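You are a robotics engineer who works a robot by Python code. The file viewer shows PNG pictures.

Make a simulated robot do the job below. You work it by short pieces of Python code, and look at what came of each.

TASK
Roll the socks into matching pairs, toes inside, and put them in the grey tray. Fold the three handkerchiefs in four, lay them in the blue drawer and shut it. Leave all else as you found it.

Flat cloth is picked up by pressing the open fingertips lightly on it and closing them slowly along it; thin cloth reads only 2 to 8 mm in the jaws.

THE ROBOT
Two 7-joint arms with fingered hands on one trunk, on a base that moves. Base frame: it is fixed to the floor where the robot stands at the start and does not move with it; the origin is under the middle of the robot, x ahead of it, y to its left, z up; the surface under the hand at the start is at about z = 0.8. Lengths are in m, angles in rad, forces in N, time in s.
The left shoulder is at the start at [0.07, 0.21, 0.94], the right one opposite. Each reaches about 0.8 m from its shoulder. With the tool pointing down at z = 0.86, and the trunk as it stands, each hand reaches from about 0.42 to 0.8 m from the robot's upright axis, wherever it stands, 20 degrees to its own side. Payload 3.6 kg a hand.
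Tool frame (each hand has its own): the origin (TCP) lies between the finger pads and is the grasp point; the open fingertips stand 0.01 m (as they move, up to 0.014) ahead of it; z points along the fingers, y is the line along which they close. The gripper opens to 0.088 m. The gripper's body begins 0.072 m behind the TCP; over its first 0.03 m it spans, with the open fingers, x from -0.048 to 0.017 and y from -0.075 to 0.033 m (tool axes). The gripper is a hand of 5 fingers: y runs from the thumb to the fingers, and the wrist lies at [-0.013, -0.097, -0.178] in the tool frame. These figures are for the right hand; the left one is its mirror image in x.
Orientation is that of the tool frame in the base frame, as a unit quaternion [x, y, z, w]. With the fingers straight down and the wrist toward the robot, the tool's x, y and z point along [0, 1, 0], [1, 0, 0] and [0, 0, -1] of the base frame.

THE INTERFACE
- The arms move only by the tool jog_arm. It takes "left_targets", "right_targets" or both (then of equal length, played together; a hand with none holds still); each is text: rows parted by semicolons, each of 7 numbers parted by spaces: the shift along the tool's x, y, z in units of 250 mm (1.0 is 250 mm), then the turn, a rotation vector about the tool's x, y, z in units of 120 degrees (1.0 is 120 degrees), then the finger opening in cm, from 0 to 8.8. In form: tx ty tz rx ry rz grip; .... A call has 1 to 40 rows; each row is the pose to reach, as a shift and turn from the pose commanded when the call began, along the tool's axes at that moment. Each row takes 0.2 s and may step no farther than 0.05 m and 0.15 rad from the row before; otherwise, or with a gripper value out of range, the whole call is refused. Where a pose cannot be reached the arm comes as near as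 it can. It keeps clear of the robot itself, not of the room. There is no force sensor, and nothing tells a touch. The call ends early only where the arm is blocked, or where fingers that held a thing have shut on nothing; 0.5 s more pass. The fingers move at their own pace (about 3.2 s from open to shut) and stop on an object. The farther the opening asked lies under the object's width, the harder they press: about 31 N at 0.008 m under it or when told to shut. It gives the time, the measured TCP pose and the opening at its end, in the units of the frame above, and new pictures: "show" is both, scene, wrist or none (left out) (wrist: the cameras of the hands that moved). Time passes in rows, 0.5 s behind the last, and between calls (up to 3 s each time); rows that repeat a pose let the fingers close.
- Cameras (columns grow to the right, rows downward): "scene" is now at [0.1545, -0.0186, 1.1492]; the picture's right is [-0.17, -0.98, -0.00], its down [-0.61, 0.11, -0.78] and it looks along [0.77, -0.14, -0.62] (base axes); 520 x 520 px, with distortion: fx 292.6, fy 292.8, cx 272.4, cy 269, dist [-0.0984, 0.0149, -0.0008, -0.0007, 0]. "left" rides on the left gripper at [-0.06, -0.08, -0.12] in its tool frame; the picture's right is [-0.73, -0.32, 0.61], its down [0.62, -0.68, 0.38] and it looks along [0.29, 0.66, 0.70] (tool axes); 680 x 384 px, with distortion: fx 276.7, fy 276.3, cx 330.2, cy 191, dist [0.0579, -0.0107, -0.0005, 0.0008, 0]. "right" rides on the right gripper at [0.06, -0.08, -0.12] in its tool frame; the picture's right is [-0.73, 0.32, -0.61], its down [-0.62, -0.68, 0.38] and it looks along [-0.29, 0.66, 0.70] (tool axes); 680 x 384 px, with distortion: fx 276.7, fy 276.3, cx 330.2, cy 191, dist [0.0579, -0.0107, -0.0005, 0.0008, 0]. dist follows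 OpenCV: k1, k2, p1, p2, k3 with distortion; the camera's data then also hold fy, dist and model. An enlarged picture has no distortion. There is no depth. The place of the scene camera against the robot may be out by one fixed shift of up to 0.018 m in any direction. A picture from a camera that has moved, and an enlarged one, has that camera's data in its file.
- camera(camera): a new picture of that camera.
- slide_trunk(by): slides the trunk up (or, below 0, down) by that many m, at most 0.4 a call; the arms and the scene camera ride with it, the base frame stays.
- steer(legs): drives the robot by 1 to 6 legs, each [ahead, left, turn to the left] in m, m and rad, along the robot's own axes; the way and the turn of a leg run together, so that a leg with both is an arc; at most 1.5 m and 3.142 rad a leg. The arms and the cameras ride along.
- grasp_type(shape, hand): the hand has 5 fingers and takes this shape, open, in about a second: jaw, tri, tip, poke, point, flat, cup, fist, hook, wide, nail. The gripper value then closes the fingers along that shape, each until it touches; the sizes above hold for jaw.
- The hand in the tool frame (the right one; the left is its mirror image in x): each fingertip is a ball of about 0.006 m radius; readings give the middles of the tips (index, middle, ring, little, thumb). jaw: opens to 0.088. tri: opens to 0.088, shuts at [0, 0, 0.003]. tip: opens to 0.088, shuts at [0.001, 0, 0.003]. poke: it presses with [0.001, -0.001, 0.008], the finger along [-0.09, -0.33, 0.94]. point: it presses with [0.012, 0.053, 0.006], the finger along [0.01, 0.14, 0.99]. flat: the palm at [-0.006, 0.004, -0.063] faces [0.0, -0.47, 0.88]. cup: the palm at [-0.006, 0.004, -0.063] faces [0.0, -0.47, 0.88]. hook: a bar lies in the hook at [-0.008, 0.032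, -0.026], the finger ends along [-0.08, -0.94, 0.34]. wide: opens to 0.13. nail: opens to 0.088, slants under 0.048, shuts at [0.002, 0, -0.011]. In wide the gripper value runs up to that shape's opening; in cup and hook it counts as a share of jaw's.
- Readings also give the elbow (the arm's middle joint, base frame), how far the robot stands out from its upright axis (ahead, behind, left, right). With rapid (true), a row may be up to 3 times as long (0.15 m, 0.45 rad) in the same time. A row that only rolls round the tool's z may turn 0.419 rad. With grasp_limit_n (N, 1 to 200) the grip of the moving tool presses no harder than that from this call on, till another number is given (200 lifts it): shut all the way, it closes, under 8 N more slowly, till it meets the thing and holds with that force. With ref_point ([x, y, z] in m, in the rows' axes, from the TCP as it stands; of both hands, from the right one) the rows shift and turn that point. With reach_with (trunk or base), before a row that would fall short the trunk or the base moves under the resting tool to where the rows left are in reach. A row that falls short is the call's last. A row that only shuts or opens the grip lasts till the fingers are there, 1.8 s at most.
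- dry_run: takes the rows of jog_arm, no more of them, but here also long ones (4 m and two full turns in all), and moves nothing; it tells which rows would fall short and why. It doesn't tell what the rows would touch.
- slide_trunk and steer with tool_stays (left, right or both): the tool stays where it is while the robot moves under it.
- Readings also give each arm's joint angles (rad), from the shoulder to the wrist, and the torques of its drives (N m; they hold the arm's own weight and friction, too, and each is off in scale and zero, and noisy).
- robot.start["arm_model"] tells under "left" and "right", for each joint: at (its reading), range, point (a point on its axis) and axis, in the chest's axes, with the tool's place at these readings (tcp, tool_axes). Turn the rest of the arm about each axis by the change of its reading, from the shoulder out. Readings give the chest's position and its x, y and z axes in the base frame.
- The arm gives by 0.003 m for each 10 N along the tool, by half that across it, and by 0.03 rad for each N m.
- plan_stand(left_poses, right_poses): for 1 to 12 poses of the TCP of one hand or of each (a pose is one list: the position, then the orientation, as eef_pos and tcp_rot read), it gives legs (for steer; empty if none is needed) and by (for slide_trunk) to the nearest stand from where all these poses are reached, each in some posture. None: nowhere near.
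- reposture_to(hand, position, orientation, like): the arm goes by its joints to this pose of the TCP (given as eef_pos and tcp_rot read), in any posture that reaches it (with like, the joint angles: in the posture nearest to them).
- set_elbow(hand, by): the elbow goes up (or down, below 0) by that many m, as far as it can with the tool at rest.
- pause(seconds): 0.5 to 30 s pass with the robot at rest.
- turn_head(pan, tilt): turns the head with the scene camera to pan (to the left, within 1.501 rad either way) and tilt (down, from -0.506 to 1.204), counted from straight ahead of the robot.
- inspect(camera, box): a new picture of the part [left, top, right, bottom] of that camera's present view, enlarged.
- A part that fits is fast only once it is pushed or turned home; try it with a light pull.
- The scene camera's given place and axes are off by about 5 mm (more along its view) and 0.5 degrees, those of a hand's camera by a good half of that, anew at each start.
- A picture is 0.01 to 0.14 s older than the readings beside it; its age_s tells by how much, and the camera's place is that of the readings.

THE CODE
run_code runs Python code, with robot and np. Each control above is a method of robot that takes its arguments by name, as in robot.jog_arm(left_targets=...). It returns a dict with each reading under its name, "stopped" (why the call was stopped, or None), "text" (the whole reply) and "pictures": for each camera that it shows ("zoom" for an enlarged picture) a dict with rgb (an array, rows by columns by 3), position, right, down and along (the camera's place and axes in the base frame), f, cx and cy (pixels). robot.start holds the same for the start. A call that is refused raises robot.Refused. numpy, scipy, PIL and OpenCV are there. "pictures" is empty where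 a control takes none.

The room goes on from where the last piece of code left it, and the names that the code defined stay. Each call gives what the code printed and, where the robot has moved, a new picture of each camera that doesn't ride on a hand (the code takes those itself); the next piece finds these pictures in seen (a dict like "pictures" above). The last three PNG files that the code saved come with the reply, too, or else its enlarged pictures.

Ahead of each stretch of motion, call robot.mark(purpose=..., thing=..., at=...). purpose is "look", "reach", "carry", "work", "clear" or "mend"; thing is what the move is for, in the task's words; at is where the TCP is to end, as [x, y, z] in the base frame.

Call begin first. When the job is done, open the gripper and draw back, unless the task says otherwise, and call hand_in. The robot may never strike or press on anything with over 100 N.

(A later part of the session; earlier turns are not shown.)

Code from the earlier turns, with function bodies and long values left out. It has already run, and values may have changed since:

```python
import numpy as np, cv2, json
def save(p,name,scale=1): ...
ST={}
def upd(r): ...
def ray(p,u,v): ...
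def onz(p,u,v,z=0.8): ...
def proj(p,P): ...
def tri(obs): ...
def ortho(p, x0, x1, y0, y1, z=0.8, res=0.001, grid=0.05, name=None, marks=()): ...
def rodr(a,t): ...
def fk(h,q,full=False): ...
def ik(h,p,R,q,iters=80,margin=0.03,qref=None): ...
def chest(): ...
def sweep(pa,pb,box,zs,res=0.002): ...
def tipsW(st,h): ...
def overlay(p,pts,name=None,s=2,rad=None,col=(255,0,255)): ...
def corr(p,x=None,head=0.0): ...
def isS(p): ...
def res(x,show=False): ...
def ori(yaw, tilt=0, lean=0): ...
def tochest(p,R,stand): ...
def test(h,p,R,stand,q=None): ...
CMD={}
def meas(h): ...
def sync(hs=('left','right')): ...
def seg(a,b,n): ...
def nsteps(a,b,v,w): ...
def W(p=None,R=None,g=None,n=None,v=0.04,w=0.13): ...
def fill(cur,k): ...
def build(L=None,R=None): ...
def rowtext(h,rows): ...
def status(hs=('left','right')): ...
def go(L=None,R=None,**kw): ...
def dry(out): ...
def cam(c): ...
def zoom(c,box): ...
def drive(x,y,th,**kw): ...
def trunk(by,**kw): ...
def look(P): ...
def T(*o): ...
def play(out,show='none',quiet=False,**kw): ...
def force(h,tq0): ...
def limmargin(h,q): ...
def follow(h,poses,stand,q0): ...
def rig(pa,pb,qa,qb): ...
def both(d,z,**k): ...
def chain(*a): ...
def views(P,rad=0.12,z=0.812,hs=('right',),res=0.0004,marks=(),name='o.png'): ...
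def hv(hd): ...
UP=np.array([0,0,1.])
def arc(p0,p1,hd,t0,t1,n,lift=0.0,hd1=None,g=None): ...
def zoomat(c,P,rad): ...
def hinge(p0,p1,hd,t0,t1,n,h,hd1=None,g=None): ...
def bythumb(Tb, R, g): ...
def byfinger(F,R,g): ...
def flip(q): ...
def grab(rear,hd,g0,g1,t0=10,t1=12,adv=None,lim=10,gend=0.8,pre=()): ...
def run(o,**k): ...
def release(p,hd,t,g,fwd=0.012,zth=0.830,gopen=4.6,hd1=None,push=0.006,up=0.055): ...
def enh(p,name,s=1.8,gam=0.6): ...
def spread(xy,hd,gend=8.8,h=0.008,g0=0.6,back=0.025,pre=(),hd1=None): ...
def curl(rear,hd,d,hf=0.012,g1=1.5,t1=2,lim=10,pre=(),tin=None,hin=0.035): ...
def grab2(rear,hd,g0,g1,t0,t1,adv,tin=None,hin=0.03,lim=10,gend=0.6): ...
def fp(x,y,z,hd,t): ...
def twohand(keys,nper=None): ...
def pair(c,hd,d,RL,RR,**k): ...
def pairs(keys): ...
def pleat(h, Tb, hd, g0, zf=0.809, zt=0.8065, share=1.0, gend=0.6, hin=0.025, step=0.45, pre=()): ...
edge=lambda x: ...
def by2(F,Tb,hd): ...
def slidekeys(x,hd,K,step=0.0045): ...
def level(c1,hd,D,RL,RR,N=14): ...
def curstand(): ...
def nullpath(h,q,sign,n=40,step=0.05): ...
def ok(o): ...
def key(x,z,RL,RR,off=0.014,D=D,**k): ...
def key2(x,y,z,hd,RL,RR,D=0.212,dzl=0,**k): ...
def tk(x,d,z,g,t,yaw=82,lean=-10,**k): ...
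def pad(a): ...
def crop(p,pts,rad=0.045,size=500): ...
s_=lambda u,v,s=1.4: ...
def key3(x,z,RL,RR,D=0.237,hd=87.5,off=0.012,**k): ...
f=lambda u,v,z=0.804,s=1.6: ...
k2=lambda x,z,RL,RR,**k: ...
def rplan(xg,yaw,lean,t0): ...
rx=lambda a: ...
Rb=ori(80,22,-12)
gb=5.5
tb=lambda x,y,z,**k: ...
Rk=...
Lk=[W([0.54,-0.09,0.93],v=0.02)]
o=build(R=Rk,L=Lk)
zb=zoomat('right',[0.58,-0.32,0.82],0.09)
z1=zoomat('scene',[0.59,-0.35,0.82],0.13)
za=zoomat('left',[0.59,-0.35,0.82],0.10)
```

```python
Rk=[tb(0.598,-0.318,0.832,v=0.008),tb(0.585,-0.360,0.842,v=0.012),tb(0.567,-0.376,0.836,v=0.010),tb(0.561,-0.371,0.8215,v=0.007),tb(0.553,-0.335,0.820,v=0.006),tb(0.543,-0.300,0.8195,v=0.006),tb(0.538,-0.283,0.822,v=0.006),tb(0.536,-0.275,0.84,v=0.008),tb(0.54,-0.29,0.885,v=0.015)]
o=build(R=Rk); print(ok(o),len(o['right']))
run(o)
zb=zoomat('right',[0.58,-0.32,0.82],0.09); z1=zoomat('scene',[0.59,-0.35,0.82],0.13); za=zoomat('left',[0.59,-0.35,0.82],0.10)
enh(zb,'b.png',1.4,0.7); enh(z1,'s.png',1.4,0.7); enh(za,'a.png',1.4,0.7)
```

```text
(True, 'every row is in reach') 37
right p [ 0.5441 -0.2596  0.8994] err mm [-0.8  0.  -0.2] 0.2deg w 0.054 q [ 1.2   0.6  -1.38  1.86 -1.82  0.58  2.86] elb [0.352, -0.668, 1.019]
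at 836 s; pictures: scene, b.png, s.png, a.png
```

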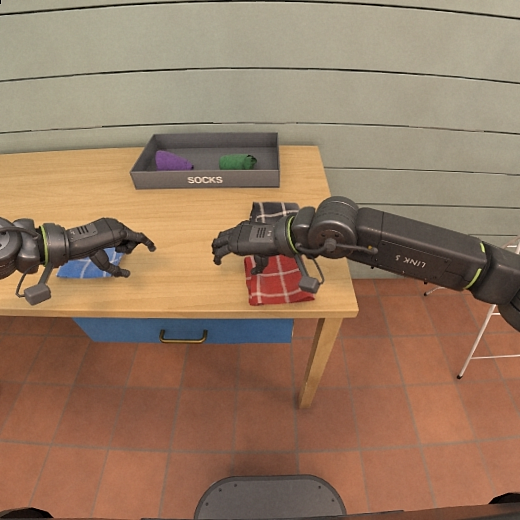

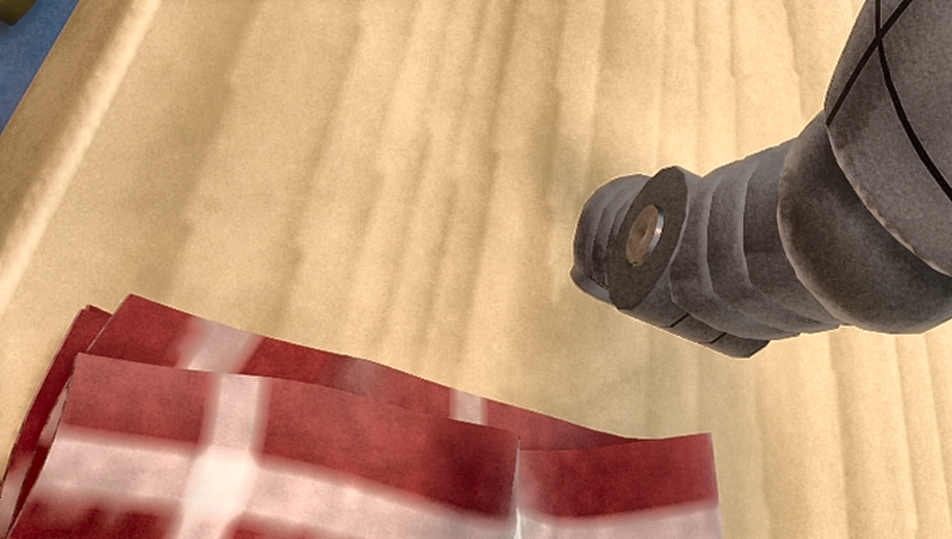

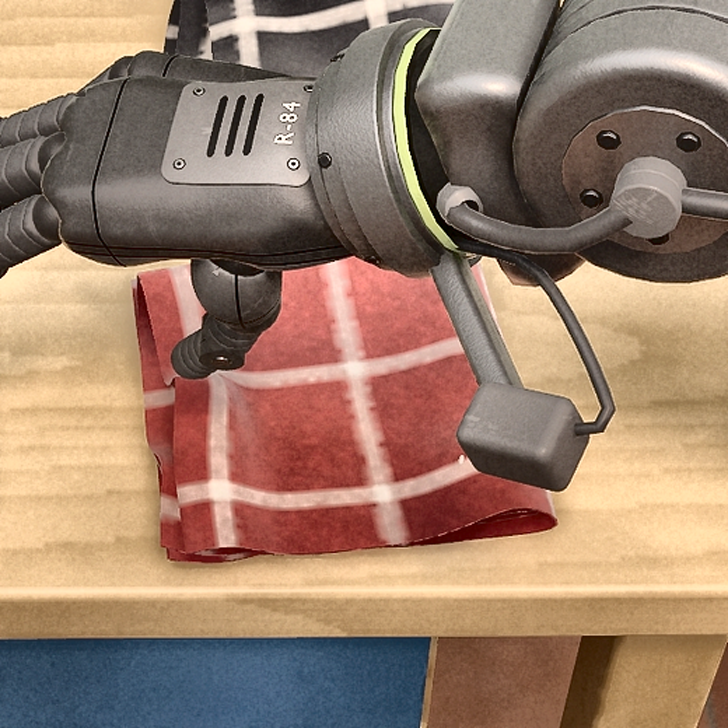

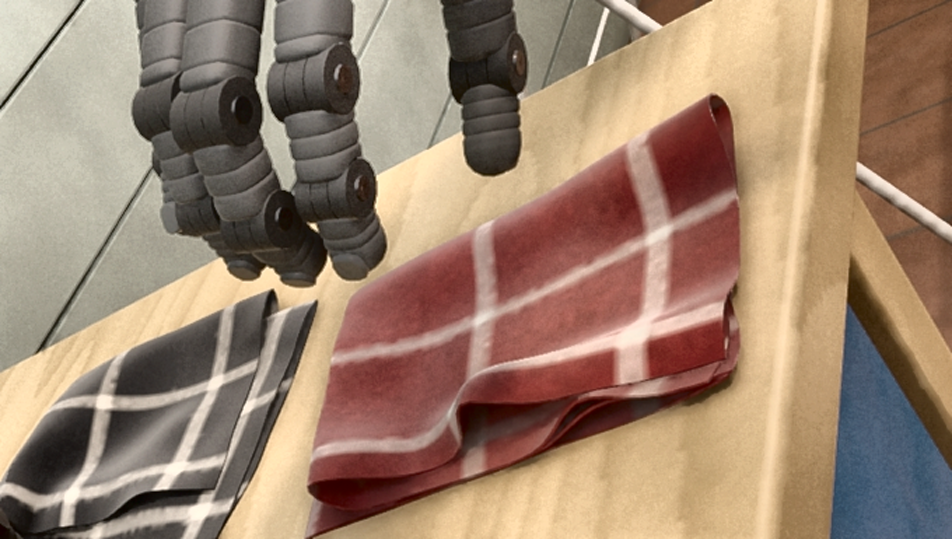

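```python
zd=zoomat('scene',[0.51,-0.118,0.71],0.10); enh(zd,'a.png',1.4,0.7); ZD1=zd
zd2=zoomat('scene',[0.53,-0.118,0.71],0.30); enh(zd2,'b.png',1.8,0.7); ZD2=zd2
print(zd['position'])
ud=hv(-3.2); Hc=np.array([0.493,-0.118,0.71])
for st in [(-0.20,-0.27,-0.05,1.11),(-0.20,-0.27,-0.05,1.02),(-0.17,-0.30,-0.05,1.11),(-0.17,-0.30,-0.05,1.02),(-0.2,-0.2,-0.05,1.02),(-0.2,-0.12,-0.05,1.02)]:
    for t in (40,55):
        poses=[(Hc-ud*0.06+0.08*UP,ori(-3,t,0))]+[(Hc-ud*d,ori(-3,t,0)) for d in (0,0.08,0.16,0.22,0.26)]
        Q,E=follow('left',poses,st,ST['left_joint angles']); print(st,t,np.round(E*1000).astype(int),'q4',np.round(Q[[1,5],3],2),'q6',np.round(Q[[1,5],5],2),'q7',np.round(Q[[1,5],6],2))
```

```text
[ 0.1849 -0.295   1.2968]
(-0.2, -0.27, -0.05, 1.11) 40 [0 0 0 0 0 0] q4 [1.11 2.02] q6 [-0.89 -1.38] q7 [2.51 2.07]
(-0.2, -0.27, -0.05, 1.11) 55 [0 0 0 0 0 0] q4 [0.92 1.84] q6 [-1.03 -1.38] q7 [2.61 2.14]
(-0.2, -0.27, -0.05, 1.02) 40 [0 0 0 0 0 0] q4 [1.43 2.33] q6 [-0.94 -1.38] q7 [2.41 1.85]
(-0.2, -0.27, -0.05, 1.02) 55 [0 0 0 0 0 0] q4 [1.34 2.19] q6 [-1.14 -1.38] q7 [2.47 1.93]
(-0.17, -0.3, -0.05, 1.11) 40 [0 0 0 0 0 0] q4 [1.28 2.08] q6 [-0.97 -1.38] q7 [2.53 2.11]
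(-0.17, -0.3, -0.05, 1.11) 55 [0 0 0 0 0 0] q4 [1.11 1.89] q6 [-1.12 -1.38] q7 [2.59 2.19]
(-0.17, -0.3, -0.05, 1.02) 40 [0 0 0 0 0 0] q4 [1.58 2.39] q6 [-0.99 -1.38] q7 [2.38 1.93]
(-0.17, -0.3, -0.05, 1.02) 55 [0 0 0 0 0 0] q4 [1.48 2.24] q6 [-1.2  -1.38] q7 [2.48 2.  ]
(-0.2, -0.2, -0.05, 1.02) 40 [0 0 0 0 0 0] q4 [1.38 2.28] q6 [-1.01 -1.38] q7 [2.35 1.54]
(-0.2, -0.2, -0.05, 1.02) 55 [0 0 0 0 0 0] q4 [1.28 2.14] q6 [-1.2  -1.38] q7 [2.4  1.73]
(-0.2, -0.12, -0.05, 1.02) 40 [0 0 0 0 0 0] q4 [1.23 2.15] q6 [-1.04 -1.38] q7 [2.3  1.32]
(-0.2, -0.12, -0.05, 1.02) 55 [0 0 0 0 0 0] q4 [1.13 2.02] q6 [-1.15 -1.38] q7 [2.19 1.57]
at 836 s; pictures: a.png, b.png
```

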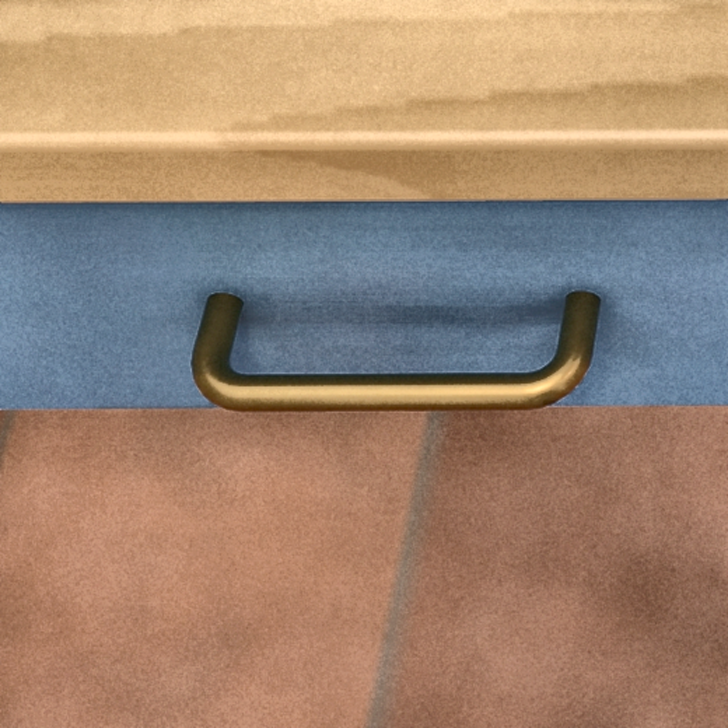

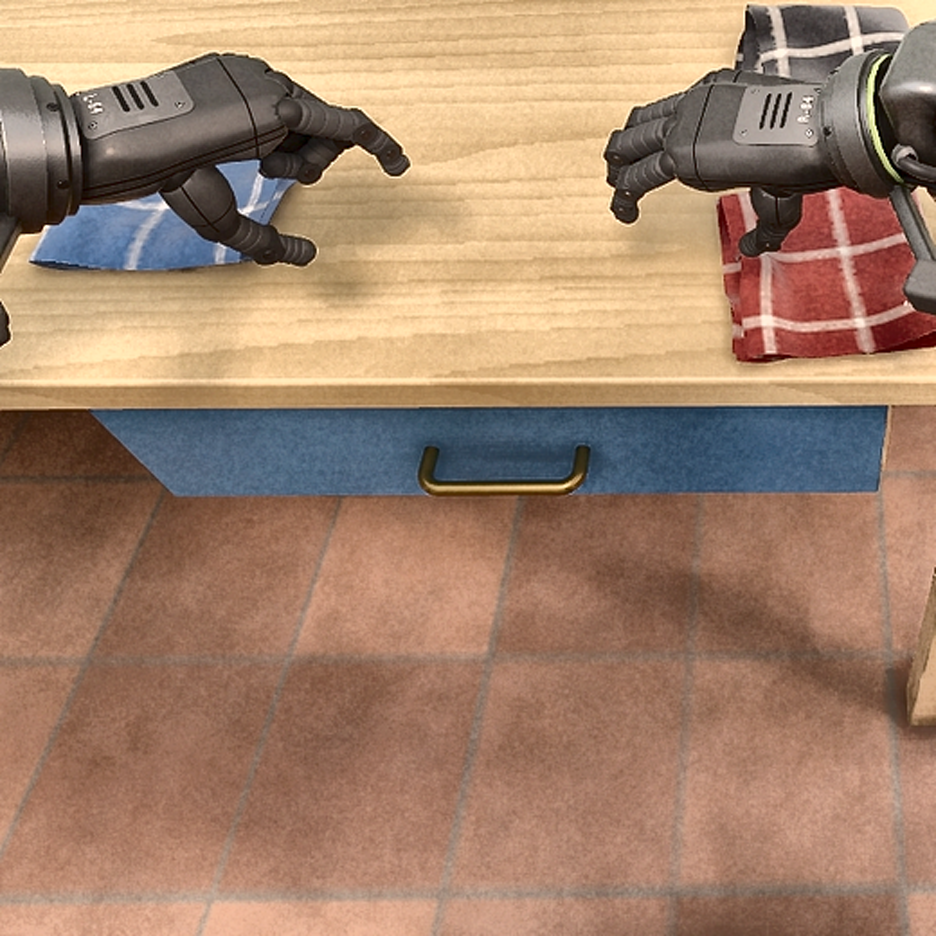

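```python
robot.mark(purpose='reach',thing='blue drawer handle',at=[0.44,-0.115,0.76])
drive(-0.20,-0.26,-0.055)
upd(robot.grasp_type(shape='jaw',hand='left')); CMD['left'][2]=8.8
zd=zoomat('scene',[0.50,-0.118,0.71],0.10); enh(zd,'a.png',1.4,0.7); ZD3=zd
zd2=zoomat('scene',[0.53,-0.118,0.71],0.30); enh(zd2,'b.png',1.8,0.7); ZD4=zd2
status()
```

```text
stand [-0.2033, -0.264, -0.057] None
left p [ 0.2941 -0.0676  0.9302] err mm [ 0.9 -0.1 -0.7] 0.1deg w 0.0792 q [ 2.22  1.34 -2.51  2.05 -0.66  0.29  2.11] elb [-0.018, 0.23, 1.146]
right p [ 0.2967 -0.2374  0.8993] err mm [ 0.9 -0.1 -0.7] 0.1deg w 0.054 q [ 1.2   0.6  -1.38  1.86 -1.82  0.58  2.86] elb [0.099, -0.643, 1.019]
at 839 s; pictures: scene, a.png, b.png
```

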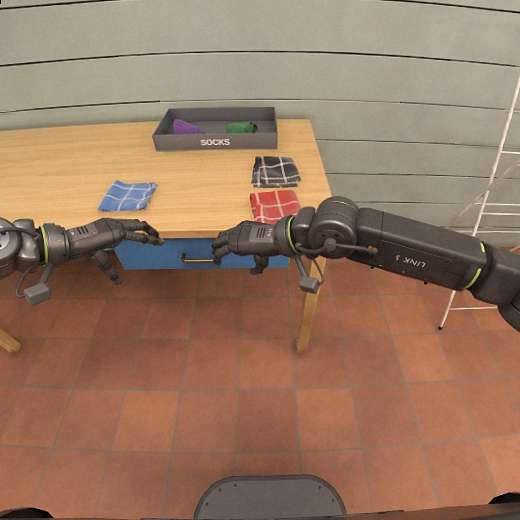

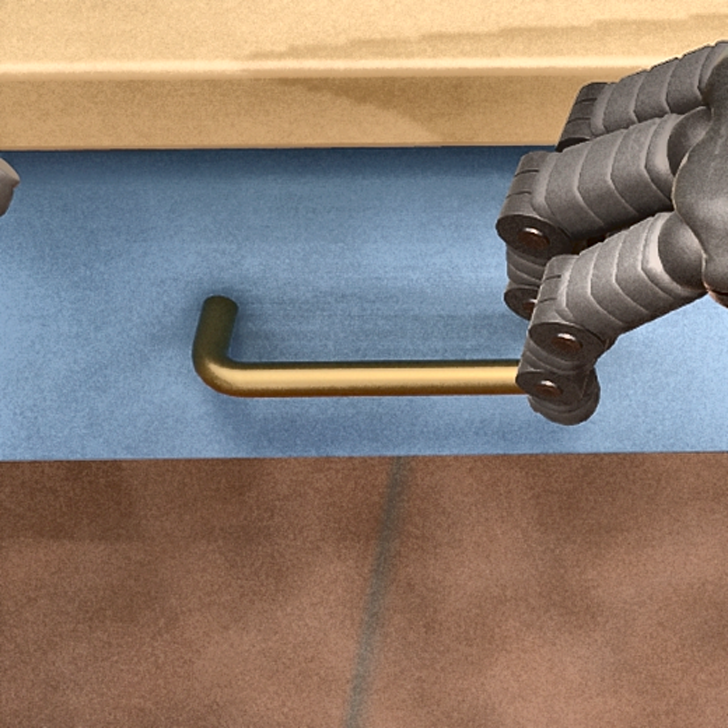

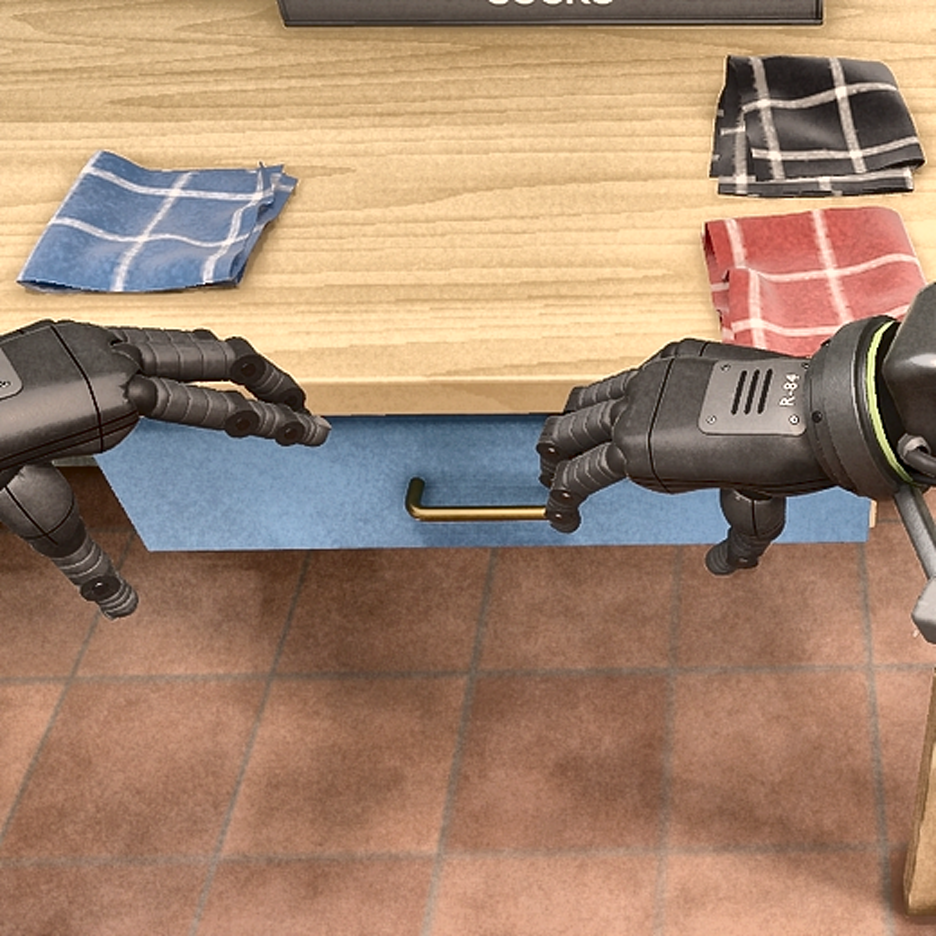

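```python
print('root L'); T((ZD1,224,305,1.4),(ZD3,220,307,1.4))
print('bend L'); T((ZD1,215,387,1.4),(ZD3,213,372,1.4))
print('bottom L'); DL=T((ZD2,175,496,1.8),(ZD4,148,550,1.8))
print('bottom R'); DR=T((ZD2,878,491,1.8),(ZD4,866,542,1.8))
print('heading',np.degrees(np.arctan2(*(DL-DR)[[1,0]]))-90)
for zb_ in (0.705,0.71):
    print([np.round(onz(ZD1,*s_(u_,v_),zb_),4) for u_,v_ in [(260,392),(390,391),(520,390)]], np.round(onz(ZD3,*s_(380,378),zb_),4))
Hc=np.array([0.492,-0.118,0.708])
robot.mark(purpose='reach',thing='blue drawer handle',at=Hc.tolist())
Rh=ori(-6,50,0)
o=build(L=[W([0.36,-0.095,0.86],ori(-30,38,0),g=6,v=0.02),W(Hc-0.065*Rh[:,2]+[0,-0.004,0],Rh,g=3.6,v=0.02)],R=[W([0.30,-0.33,0.93],v=0.02),W([0.32,-0.44,0.95],ori(80,10,-10),g=6.2,v=0.02)])
print(ok(o),len(o['left']))
run(o)
za=zoomat('left',Hc,0.07); enh(za,'a.png',1.4,0.7); z1=zoomat('scene',Hc,0.1); enh(z1,'s.png',1.4,0.7)
```

```text
root L
[ 0.5316 -0.0724  0.7064] [0.2 0.2]
bend L
[ 0.5072 -0.0735  0.7055] [0.3 0.3]
bottom L
[0.547  0.1266 0.6406] [0. 0.]
bottom R
[ 0.5188 -0.3694  0.6357] [0.4 0.4]
heading -3.261688112075703
[array([ 0.505, -0.086,  0.705]), array([ 0.5029, -0.1211,  0.705 ]), array([ 0.5007, -0.1562,  0.705 ])] [ 0.5018 -0.1189  0.705 ]
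[array([ 0.5023, -0.0878,  0.71  ]), array([ 0.5002, -0.1226,  0.71  ]), array([ 0.498 , -0.1574,  0.71  ])] [ 0.4971 -0.1202  0.71  ]
(True, 'every row is in reach') 13
left p [ 0.4438 -0.1169  0.7491] err mm [ 1.3 -0.1 -0.7] 0.3deg w 0.0355 q [ 1.14  0.65 -2.02  1.45 -0.73 -1.1   2.36] elb [0.121, 0.091, 0.99]
right p [ 0.3207 -0.4406  0.9496] err mm [ 0.7 -0.6 -0.4] 0.2deg w 0.0611 q [ 1.3   0.95 -1.22  1.74 -1.26  1.    2.3 ] elb [0.037, -0.723, 1.067]
at 843 s; pictures: scene, a.png, s.png
```

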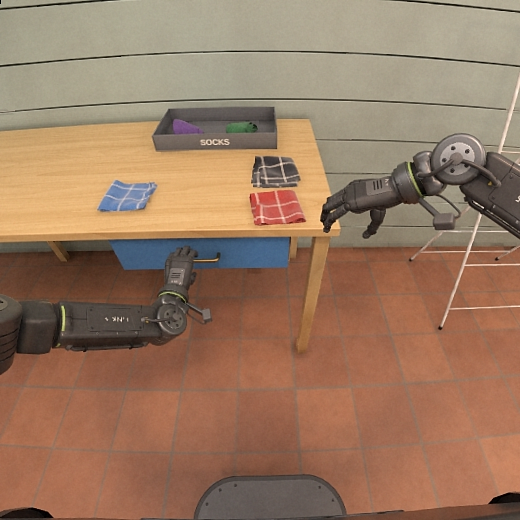

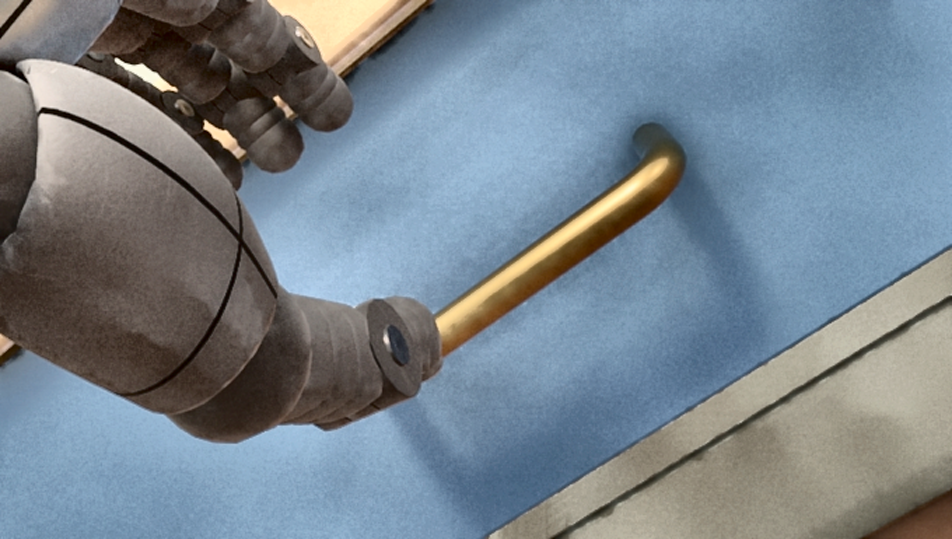

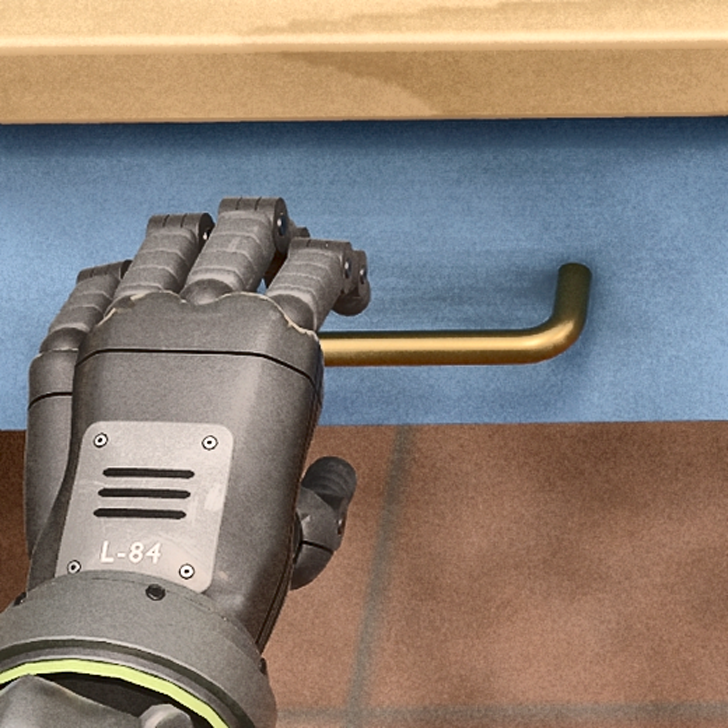

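```python
def rd(p,u,v,s=1.4):
    r_=ray(p,*s_(u,v,s)); return r_[1] if isinstance(r_,tuple) else r_
nL=np.cross(rd(za,445,333),rd(za,630,197)); nL/=np.linalg.norm(nL)
for p,(u_,v_) in [(z1,(400,347)),(z1,(500,346)),(ZD1,(390,391))]:
    d=rd(p,u_,v_); t=((za['position']-p['position'])@nL)/(d@nL); print(np.round(p['position']+t*d,4))
print('root R'); T((za,652,141,1.4),(z1,574,277,1.4))
print(np.round(tipsW(ST,'left'),4))
```

```text
[ 0.5108 -0.1217  0.6956]
[ 0.5082 -0.15    0.6963]
[ 0.5073 -0.1186  0.6967]
root R
[ 0.5329 -0.1705  0.6972] [0.5 0.5]
[[ 0.4623 -0.1245  0.7651]
 [ 0.4622 -0.1096  0.7652]
 [ 0.462  -0.0955  0.7686]
 [ 0.457  -0.0822  0.7758]
 [ 0.4298 -0.1162  0.7274]]
at 843 s; pictures: none, as the robot has not moved
```

```python
Hb=np.array([0.5055,-0.128,0.698]); Rh=ori(-4,47,0)
robot.mark(purpose='reach',thing='blue drawer handle',at=Hb.tolist())
o=build(L=[W(Hb-0.025*Rh[:,2],Rh,g=2.8,v=0.015),W(Hb-0.001*Rh[:,2],v=0.008)]); print(ok(o))
run(o)
za=zoomat('left',Hb,0.05); enh(za,'a.png',1.4,0.7); print(np.round(tipsW(ST,'left'),4))
```

```text
(True, 'every row is in reach')
left p [ 0.5055 -0.128   0.6993] err mm [ 0.7 -0.1  0.6] 0.3deg w 0.0289 q [ 1.05  0.38 -1.99  0.92 -0.73 -0.89  2.52] elb [0.135, 0.016, 0.954]
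[[ 0.5214 -0.1341  0.7123]
 [ 0.5216 -0.1204  0.7109]
 [ 0.521  -0.1062  0.7138]
 [ 0.5162 -0.093   0.7226]
 [ 0.4935 -0.1267  0.6822]]
at 845 s; pictures: scene, a.png
```

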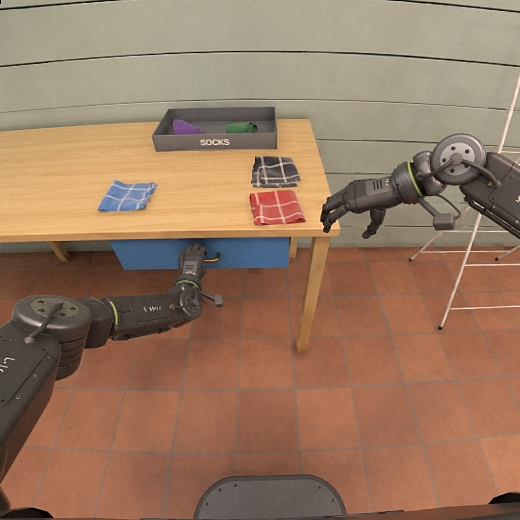

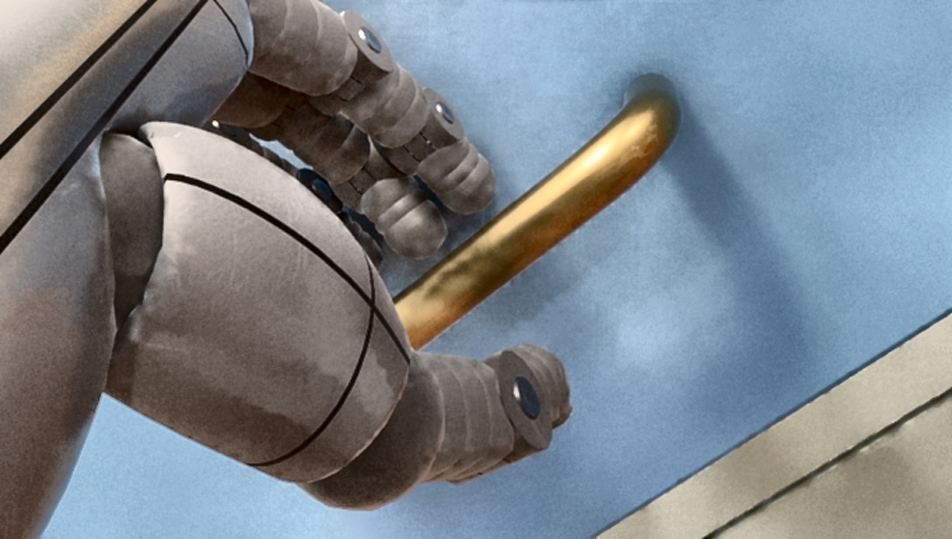

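```python
n2=np.cross(rd(za,405,322),rd(za,610,175)); n2/=np.linalg.norm(n2)
d=rd(z1,400,347); t=((za['position']-z1['position'])@n2)/(d@n2); Hx=z1['position']+t*d; print(Hx)
Hg=np.array([0.507,-0.128,0.6985])+0.003*Rh[:,2]
run(build(L=[W(Hg,g=1.2,n=4),W(g=0.0,n=4)]),grasp_limit_n=35)
print(np.round(tipsW(ST,'left'),4), np.round(ST['left_joint torques'] if 'left_joint torques' in ST else [0],1),[k for k in ST])
robot.mark(purpose='work',thing='blue drawer',at=(Hg-0.25*ud).tolist())
run(build(L=[W(Hg-0.04*ud,v=0.007)]))
za=zoomat('left',CMD['left'][0],0.06); enh(za,'a.png',1.4,0.7)
```

```text
[ 0.5085 -0.1223  0.698 ]
left p [ 0.5091 -0.129   0.6916] err mm [-0.1 -0.8 -4.9] 0.4deg w 0.0041 q [ 1.03  0.36 -1.99  0.86 -0.74 -0.87  2.56] elb [0.134, 0.009, 0.949]
[[ 0.5118 -0.1335  0.6932]
 [ 0.5105 -0.1206  0.6927]
 [ 0.5139 -0.1063  0.6951]
 [ 0.51   -0.0937  0.7057]
 [ 0.5068 -0.1278  0.6915]] [16.5  2.7  5.6 -1.9 -0.7 -1.9  0.3] ['stopped', 't', 'left_eef_pos', 'left_tcp_rot', 'left_gripper_width', 'left_shape', 'left_fingertips', 'left_joint angles', 'left_joint torques', 'left_elbow', 'right_eef_pos', 'right_tcp_rot', 'right_gripper_width', 'right_shape', 'right_fingertips', 'right_joint angles', 'right_joint torques', 'right_elbow', 'trunk travel left (down, up)', 'robot x, y, heading', 'stands out', 'chest position', 'chest axes', 'head pan, tilt', 'arm_model', "left joints allow a turn about the tool's z of", "right joints allow a turn about the tool's z of", 'stopped in row 4 (right hand)']
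left p [ 0.4758 -0.126   0.6917] err mm [ 6.5 -0.1 -4.8] 0.6deg w 0.0011 q [ 1.05  0.46 -2.02  1.11 -0.71 -0.99  2.47] elb [0.129, 0.04, 0.957]
at 849 s; pictures: scene, a.png
```

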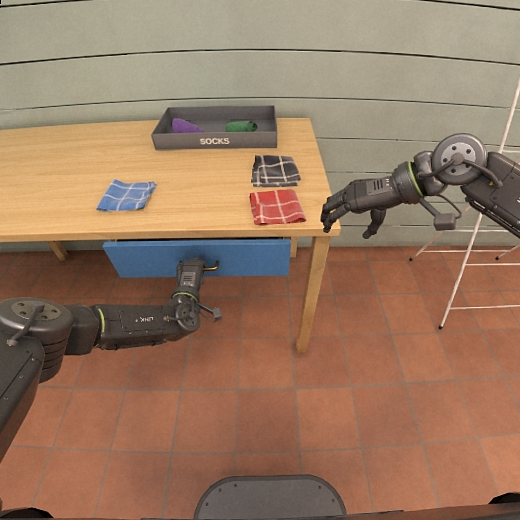

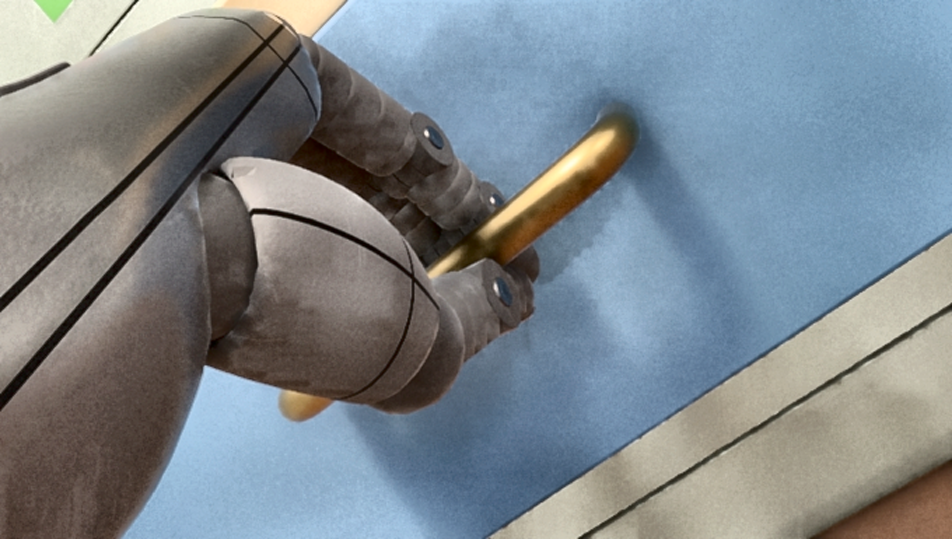

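```python
Hg2=Hg-0.004*UP
o=build(L=[W(Hg2-0.07*ud,v=0.010),W(Hg2-0.19*ud,v=0.014)]); print(ok(o))
run(o)
print(np.round(ST['left_joint torques'],1))
z1=zoomat('scene',[0.42,-0.118,0.70],0.30); enh(z1,'s.png',1.8,0.7)
```

```text
(True, 'every row is in reach')
left p [ 0.3268 -0.1173  0.6907] err mm [ 7.3  0.2 -1.8] 0.7deg w 0.0007 q [ 0.7   0.76 -1.72  1.67 -0.95 -1.21  2.16] elb [0.044, 0.123, 0.924]
[ 3.   4.5  1.4  5.1 -0.6 -0.4  0.3]
at 852 s; pictures: scene, s.png
```

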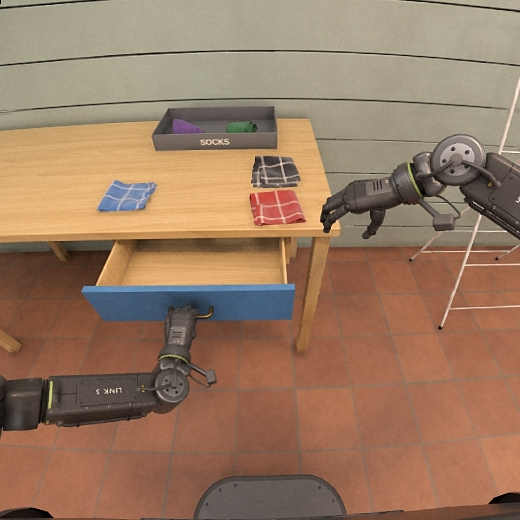

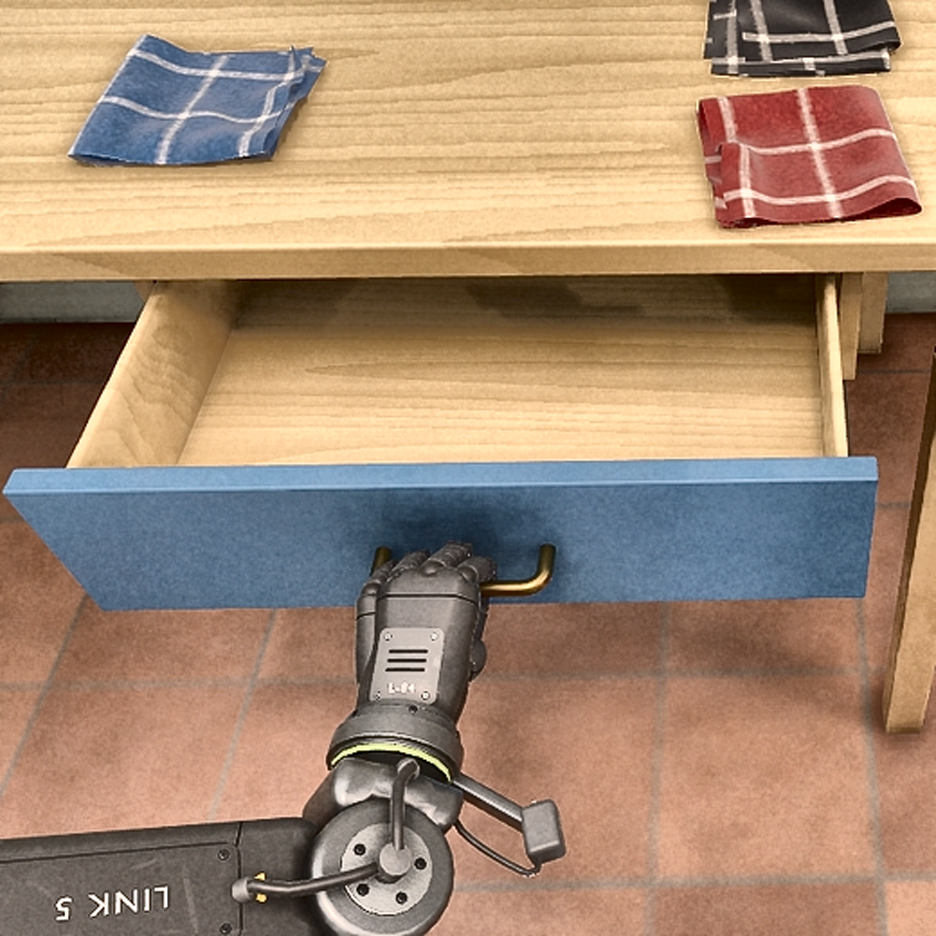

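```python
o=build(L=[W(Hg2-0.215*ud-0.001*UP,v=0.007)]); print(ok(o)); run(o)
e=np.array(ST['left_eef_pos'])-CMD['left'][0]
if e[0]<0.011:
    o=build(L=[W(Hg2-0.24*ud-0.001*UP,v=0.007)]); print(ok(o)); run(o)
z1=zoomat('scene',[0.42,-0.118,0.70],0.30); enh(z1,'s.png',1.8,0.7); ZD5=z1
```

```text
(True, 'every row is in reach')
left p [ 0.3015 -0.1159  0.6903] err mm [ 7.   0.3 -1.2] 0.7deg w 0.0004 q [ 0.56  0.8  -1.59  1.73 -1.03 -1.2   2.1 ] elb [0.016, 0.133, 0.912]
(True, 'every row is in reach')
left p [ 0.2769 -0.1143  0.6903] err mm [ 7.3  0.5 -1.2] 0.7deg w 0.0004 q [ 0.44  0.82 -1.5   1.79 -1.09 -1.2   2.06] elb [-0.007, 0.14, 0.904]
at 855 s; pictures: scene, s.png
```

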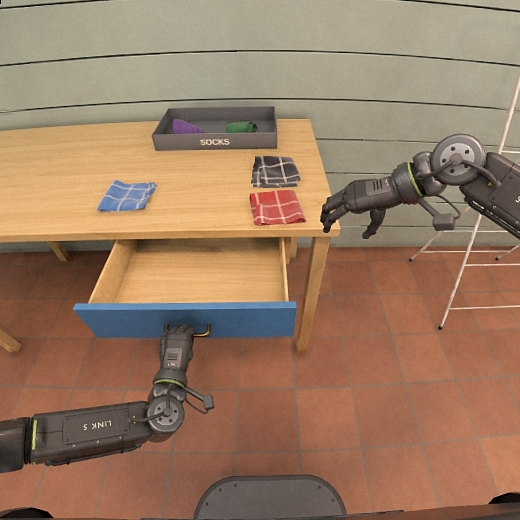

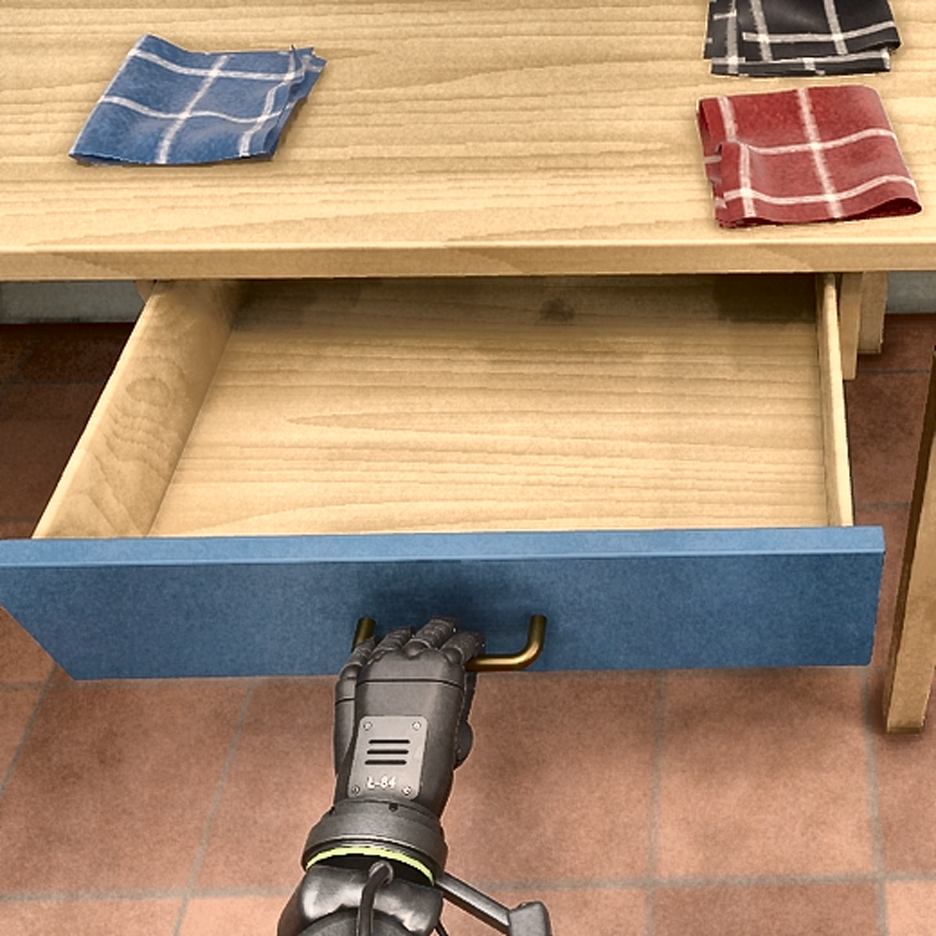

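```python
p0=CMD['left'][0].copy()
robot.mark(purpose='clear',thing='blue drawer handle',at=[0.30,0.08,0.95])
p1=p0+0.007*ud+0.0*UP
o=build(L=[W(p1,n=1),W(p1-0.003*Rh[:,2],g=3.0,n=6),W(p1-0.04*Rh[:,2],v=0.008),W([0.235,-0.09,0.80],ori(-15,38,0),g=4,v=0.02),W([0.28,-0.02,0.90],ori(-50,22,0),g=4.5,v=0.025),W([0.36,0.0,0.93],ori(-88,10,0),g=5,v=0.025)])
print(ok(o),len(o['left']))
run(o,grasp_limit_n=12)
qL=ST['left_joint angles']; qR=ST['right_joint angles']; qR2=[1.46,0.49,-1.51,1.65,1.38,-0.75,-0.12]
for st in [(-0.03,-0.115,-0.057,1.11),(0.0,-0.115,-0.057,1.11),(0.0,-0.115,-0.057,1.03),(0.03,-0.115,-0.057,1.11),(0.03,-0.115,-0.057,1.03),(0.0,-0.115,-0.057,0.97)]:
    PRs=[((0.55,-0.41,0.90),(88,8,-10)),((0.59,-0.41,0.82),(92,8,0)),((0.59,-0.38,0.98),(88,10,0)),((0.42,-0.1,0.95),(88,10,0)),((0.42,0.07,0.80),(88,10,0)),((0.42,-0.03,0.675),(88,25,0)),((0.42,-0.05,0.85),(88,15,0)),((0.77,-0.415,0.82),(88,8,-5)),((0.42,-0.09,0.80),(88,10,0)),((0.42,-0.18,0.675),(88,25,0))]
    PLs=[((0.69,0.145,0.82),(-95,8,0)),((0.6,0.1,0.98),(-92,10,0)),((0.42,-0.29,0.80),(-92,10,0)),((0.42,-0.205,0.675),(-92,25,0))]
    print(st)
    for h,Ps,q in (('right',PRs,qR),('right',PRs,qR2),('left',PLs,qL)):
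        Q,E=follow(h,[(np.array(p),ori(*a)) for p,a in Ps],st,q); print(' ',h,np.round(E*1000).astype(int),'q7',np.round(Q[:,6],1),'q6',np.round(Q[:,5],1))
```

```text
(True, 'every row is in reach') 29
left p [0.3616 0.0008 0.9296] err mm [ 1.6  0.8 -0.4] 0.2deg w 0.0488 q [ 1.32  1.01 -1.24  1.24  2.19 -1.4  -1.31] elb [0.078, 0.175, 1.074]
(-0.03, -0.115, -0.057, 1.11)
  right [  0  33  21   0   0   0   0 185   0   0] q7 [1.6 1.2 1.4 1.7 1.6 1.1 1.5 1.2 1.5 1. ] q6 [1.3 1.4 1.4 0.4 0.2 0.4 0.3 1.3 0.3 0.6]
  right [  0  33  23   0   0   0   0 188   0   0] q7 [-1.5 -1.9 -1.6 -1.1 -1.  -1.7 -1.1 -1.8 -1.1 -1.8] q6 [-1.3 -1.4 -1.4 -0.5 -0.2 -0.5 -0.3 -1.3 -0.3 -0.7]
  left [97 11  0  0] q7 [-1.9 -1.6 -1.1 -1.7] q6 [-1.4 -1.4 -0.2 -0.5]
(0.0, -0.115, -0.057, 1.11)
  right [  0   9   1   0   0   0   0 154   0   0] q7 [1.7 1.1 1.4 1.7 1.7 1.2 1.6 1.2 1.6 1.1] q6 [1.3 1.4 1.4 0.3 0.1 0.3 0.2 1.2 0.2 0.5]
  right [  0  10   4   0   0   0   0 154 183 113] q7 [-1.5 -1.9 -1.6 -1.  -1.  -1.6 -1.  -1.9 -1.6 -2.2] q6 [-1.2 -1.4 -1.4 -0.4 -0.1 -0.4 -0.2 -1.4 -1.4 -1.4]
  left [70  0  0  0] q7 [-1.9 -1.6 -1.1 -1.6] q6 [-1.4 -1.3 -0.1 -0.4]
(0.0, -0.115, -0.057, 1.03)
  right [  0  10  74   0   0   0   0 140   0   0] q7 [1.8 1.2 1.4 1.7 1.7 1.3 1.6 1.3 1.6 1.2] q6 [1.4 1.4 1.4 0.5 0.2 0.2 0.2 1.4 0.2 0.5]
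  right [  0  12  24   0   0   0   0 138   0   0] q7 [-1.3 -1.8 -1.5 -0.9 -0.9 -1.4 -0.9 -1.9 -1.1 -1.7] q6 [-1.4 -1.4 -1.4 -0.5 -0.2 -0.2 -0.3 -1.4 -0.2 -0.5]
  left [65 13  0  0] q7 [-1.8 -1.5 -1.  -1.4] q6 [-1.4 -1.4 -0.2 -0.3]
(0.03, -0.115, -0.057, 1.11)
  right [  0   0   0   0   0  18   0 122 210 136] q7 [1.7 1.4 1.7 2.7 3.  3.  2.8 1.2 1.6 0.9] q6 [ 1.2  1.4  1.4  0.5  0.1 -0.5  0.2  1.4  1.4  1.4]
  right [  0   0   0   0   0   0   0 119 210 136] q7 [-1.4 -1.7 -1.4 -0.4 -0.1  0.1  0.3  1.2  1.6  0.9] q6 [-1.2 -1.4 -1.4 -0.5 -0.1  0.5  0.2  1.3  1.4  1.4]
  left [44  0  0  0] q7 [-1.9 -1.5 -1.  -1.5] q6 [-1.4 -1.2 -0.  -0.3]
(0.03, -0.115, -0.057, 1.03)
  right [  0   0   5   0   0   0   0 110   0   0] q7 [1.9 1.5 1.5 1.9 1.8 1.4 1.8 1.2 1.5 1.1] q6 [1.4 1.4 1.4 0.4 0.1 0.1 0.1 1.4 0.1 0.4]
  right [  0   0   9   0   0   0   0 113   0   0] q7 [-1.3 -1.7 -1.5 -0.9 -0.8 -1.2 -0.8 -1.8 -1.  -1.6] q6 [-1.3 -1.4 -1.4 -0.5 -0.1 -0.1 -0.2 -1.3 -0.2 -0.4]
  left [42  0  0  0] q7 [-1.8 -1.4 -0.9 -1.3] q6 [-1.4 -1.4 -0.1 -0.2]
(0.0, -0.115, -0.057, 0.97)
  right [  0  18  40   0   0   0   0 138   0   0] q7 [1.8 1.3 1.7 2.1 2.1 1.7 2.  1.3 1.8 1.3] q6 [1.4 1.4 1.4 0.7 0.3 0.2 0.3 1.4 0.3 0.4]
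  right [  0  21  45   0   0   0   0 137   0   0] q7 [-1.3 -1.7 -1.4 -0.9 -0.8 -1.2 -0.9 -1.8 -1.  -1.6] q6 [-1.4 -1.4 -1.4 -0.7 -0.3 -0.2 -0.4 -1.4 -0.3 -0.5]
  left [70 34  0  0] q7 [-1.7 -1.4 -0.9 -1.3] q6 [-1.4 -1.4 -0.3 -0.2]
at 865 s; pictures: scene
```

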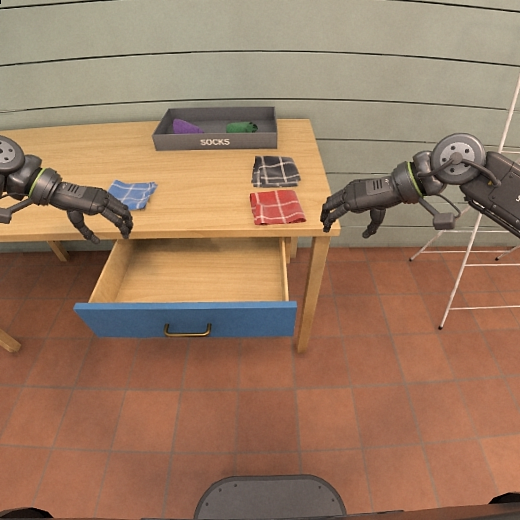

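```python
print(ST['stands out'])
def reach(h,p,a,st,q):
    Q,E=follow(h,[(np.array(p)+0.08*UP-[0.1,0,0],ori(*a)),(np.array(p),ori(*a))],st,q); return int(E[-1]*1000),round(Q[-1,3],1),round(Q[-1,5],1)
for st in [(0.045,-0.115,-0.057,1.11),(0.045,-0.115,-0.057,1.03),(0.045,-0.16,-0.057,1.05),(0.045,-0.20,-0.057,1.05),(0.045,-0.27,-0.057,1.05),(0.045,-0.04,-0.057,1.05)]:
    print(st)
    print('  black',[(a,reach('right',(0.76,-0.412,0.82),a,st,qR)) for a in [(88,8,-20),(88,8,-30),(78,8,-25),(78,8,-35),(70,8,-25)]])
    print('  blue ',[(a,reach('left',(0.685,0.143,0.82),a,st,qL)) for a in [(-95,8,0),(-92,8,15),(-88,8,25),(-80,8,25),(-80,8,35)]])
```

```text
[0.6, 0.27, 0.52, 0.52]
(0.045, -0.115, -0.057, 1.11)
  black [((88, 8, -20), (54, np.float64(0.1), np.float64(1.3))), ((88, 8, -30), (29, np.float64(0.3), np.float64(1.2))), ((78, 8, -25), (19, np.float64(0.3), np.float64(1.1))), ((78, 8, -35), (0, np.float64(0.5), np.float64(0.9))), ((70, 8, -25), (0, np.float64(0.2), np.float64(1.0)))]
  blue  [((-95, 8, 0), (26, np.float64(0.5), np.float64(-1.4))), ((-92, 8, 15), (0, np.float64(0.8), np.float64(-1.2))), ((-88, 8, 25), (0, np.float64(1.1), np.float64(-0.9))), ((-80, 8, 25), (0, np.float64(1.2), np.float64(-0.8))), ((-80, 8, 35), (0, np.float64(1.4), np.float64(-0.5)))]
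(0.045, -0.115, -0.057, 1.03)
  black [((88, 8, -20), (42, np.float64(0.1), np.float64(1.4))), ((88, 8, -30), (14, np.float64(0.3), np.float64(1.2))), ((78, 8, -25), (4, np.float64(0.3), np.float64(1.2))), ((78, 8, -35), (0, np.float64(0.7), np.float64(0.9))), ((70, 8, -25), (0, np.float64(0.6), np.float64(1.0)))]
  blue  [((-95, 8, 0), (26, np.float64(0.7), np.float64(-1.4))), ((-92, 8, 15), (0, np.float64(0.9), np.float64(-1.3))), ((-88, 8, 25), (0, np.float64(1.2), np.float64(-1.0))), ((-80, 8, 25), (0, np.float64(1.3), np.float64(-0.9))), ((-80, 8, 35), (0, np.float64(1.5), np.float64(-0.7)))]
(0.045, -0.16, -0.057, 1.05)
  black [((88, 8, -20), (30, np.float64(0.2), np.float64(1.3))), ((88, 8, -30), (3, np.float64(0.2), np.float64(1.2))), ((78, 8, -25), (0, np.float64(0.5), np.float64(1.1))), ((78, 8, -35), (0, np.float64(0.8), np.float64(0.8))), ((70, 8, -25), (0, np.float64(0.7), np.float64(0.9)))]
  blue  [((-95, 8, 0), (41, np.float64(0.7), np.float64(-1.4))), ((-92, 8, 15), (0, np.float64(0.7), np.float64(-1.4))), ((-88, 8, 25), (0, np.float64(1.1), np.float64(-1.1))), ((-80, 8, 25), (0, np.float64(1.2), np.float64(-0.9))), ((-80, 8, 35), (0, np.float64(1.4), np.float64(-0.7)))]
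(0.045, -0.2, -0.057, 1.05)
  black [((88, 8, -20), (22, np.float64(0.3), np.float64(1.2))), ((88, 8, -30), (0, np.float64(0.5), np.float64(1.1))), ((78, 8, -25), (0, np.float64(0.6), np.float64(1.0))), ((78, 8, -35), (0, np.float64(0.9), np.float64(0.8))), ((70, 8, -25), (0, np.float64(0.8), np.float64(0.8)))]
  blue  [((-95, 8, 0), (57, np.float64(0.7), np.float64(-1.4))), ((-92, 8, 15), (1, np.float64(0.5), np.float64(-1.4))), ((-88, 8, 25), (0, np.float64(0.9), np.float64(-1.2))), ((-80, 8, 25), (0, np.float64(1.1), np.float64(-1.0))), ((-80, 8, 35), (0, np.float64(1.3), np.float64(-0.8)))]
(0.045, -0.27, -0.057, 1.05)
  black [((88, 8, -20), (13, np.float64(0.3), np.float64(1.2))), ((88, 8, -30), (0, np.float64(0.6), np.float64(1.0))), ((78, 8, -25), (0, np.float64(0.7), np.float64(0.9))), ((78, 8, -35), (0, np.float64(1.0), np.float64(0.7))), ((70, 8, -25), (0, np.float64(0.9), np.float64(0.8)))]
  blue  [((-95, 8, 0), (89, np.float64(0.7), np.float64(-1.4))), ((-92, 8, 15), (35, np.float64(0.5), np.float64(-1.4))), ((-88, 8, 25), (0, np.float64(0.5), np.float64(-1.4))), ((-80, 8, 25), (0, np.float64(0.8), np.float64(-1.2))), ((-80, 8, 35), (0, np.float64(1.0), np.float64(-1.0)))]
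(0.045, -0.04, -0.057, 1.05)
  black [((88, 8, -20), (74, np.float64(0.4), np.float64(1.2))), ((88, 8, -30), (45, np.float64(0.1), np.float64(1.4))), ((78, 8, -25), (35, np.float64(0.1), np.float64(1.3))), ((78, 8, -35), (9, np.float64(0.3), np.float64(1.1))), ((70, 8, -25), (17, np.float64(0.3), np.float64(1.1)))]
  blue  [((-95, 8, 0), (4, np.float64(0.6), np.float64(-1.4))), ((-92, 8, 15), (0, np.float64(1.1), np.float64(-1.1))), ((-88, 8, 25), (0, np.float64(1.3), np.float64(-0.9))), ((-80, 8, 25), (0, np.float64(1.4), np.float64(-0.7))), ((-80, 8, 35), (0, np.float64(1.6), np.float64(-0.5)))]
at 865 s; pictures: none, as the robot has not moved
```

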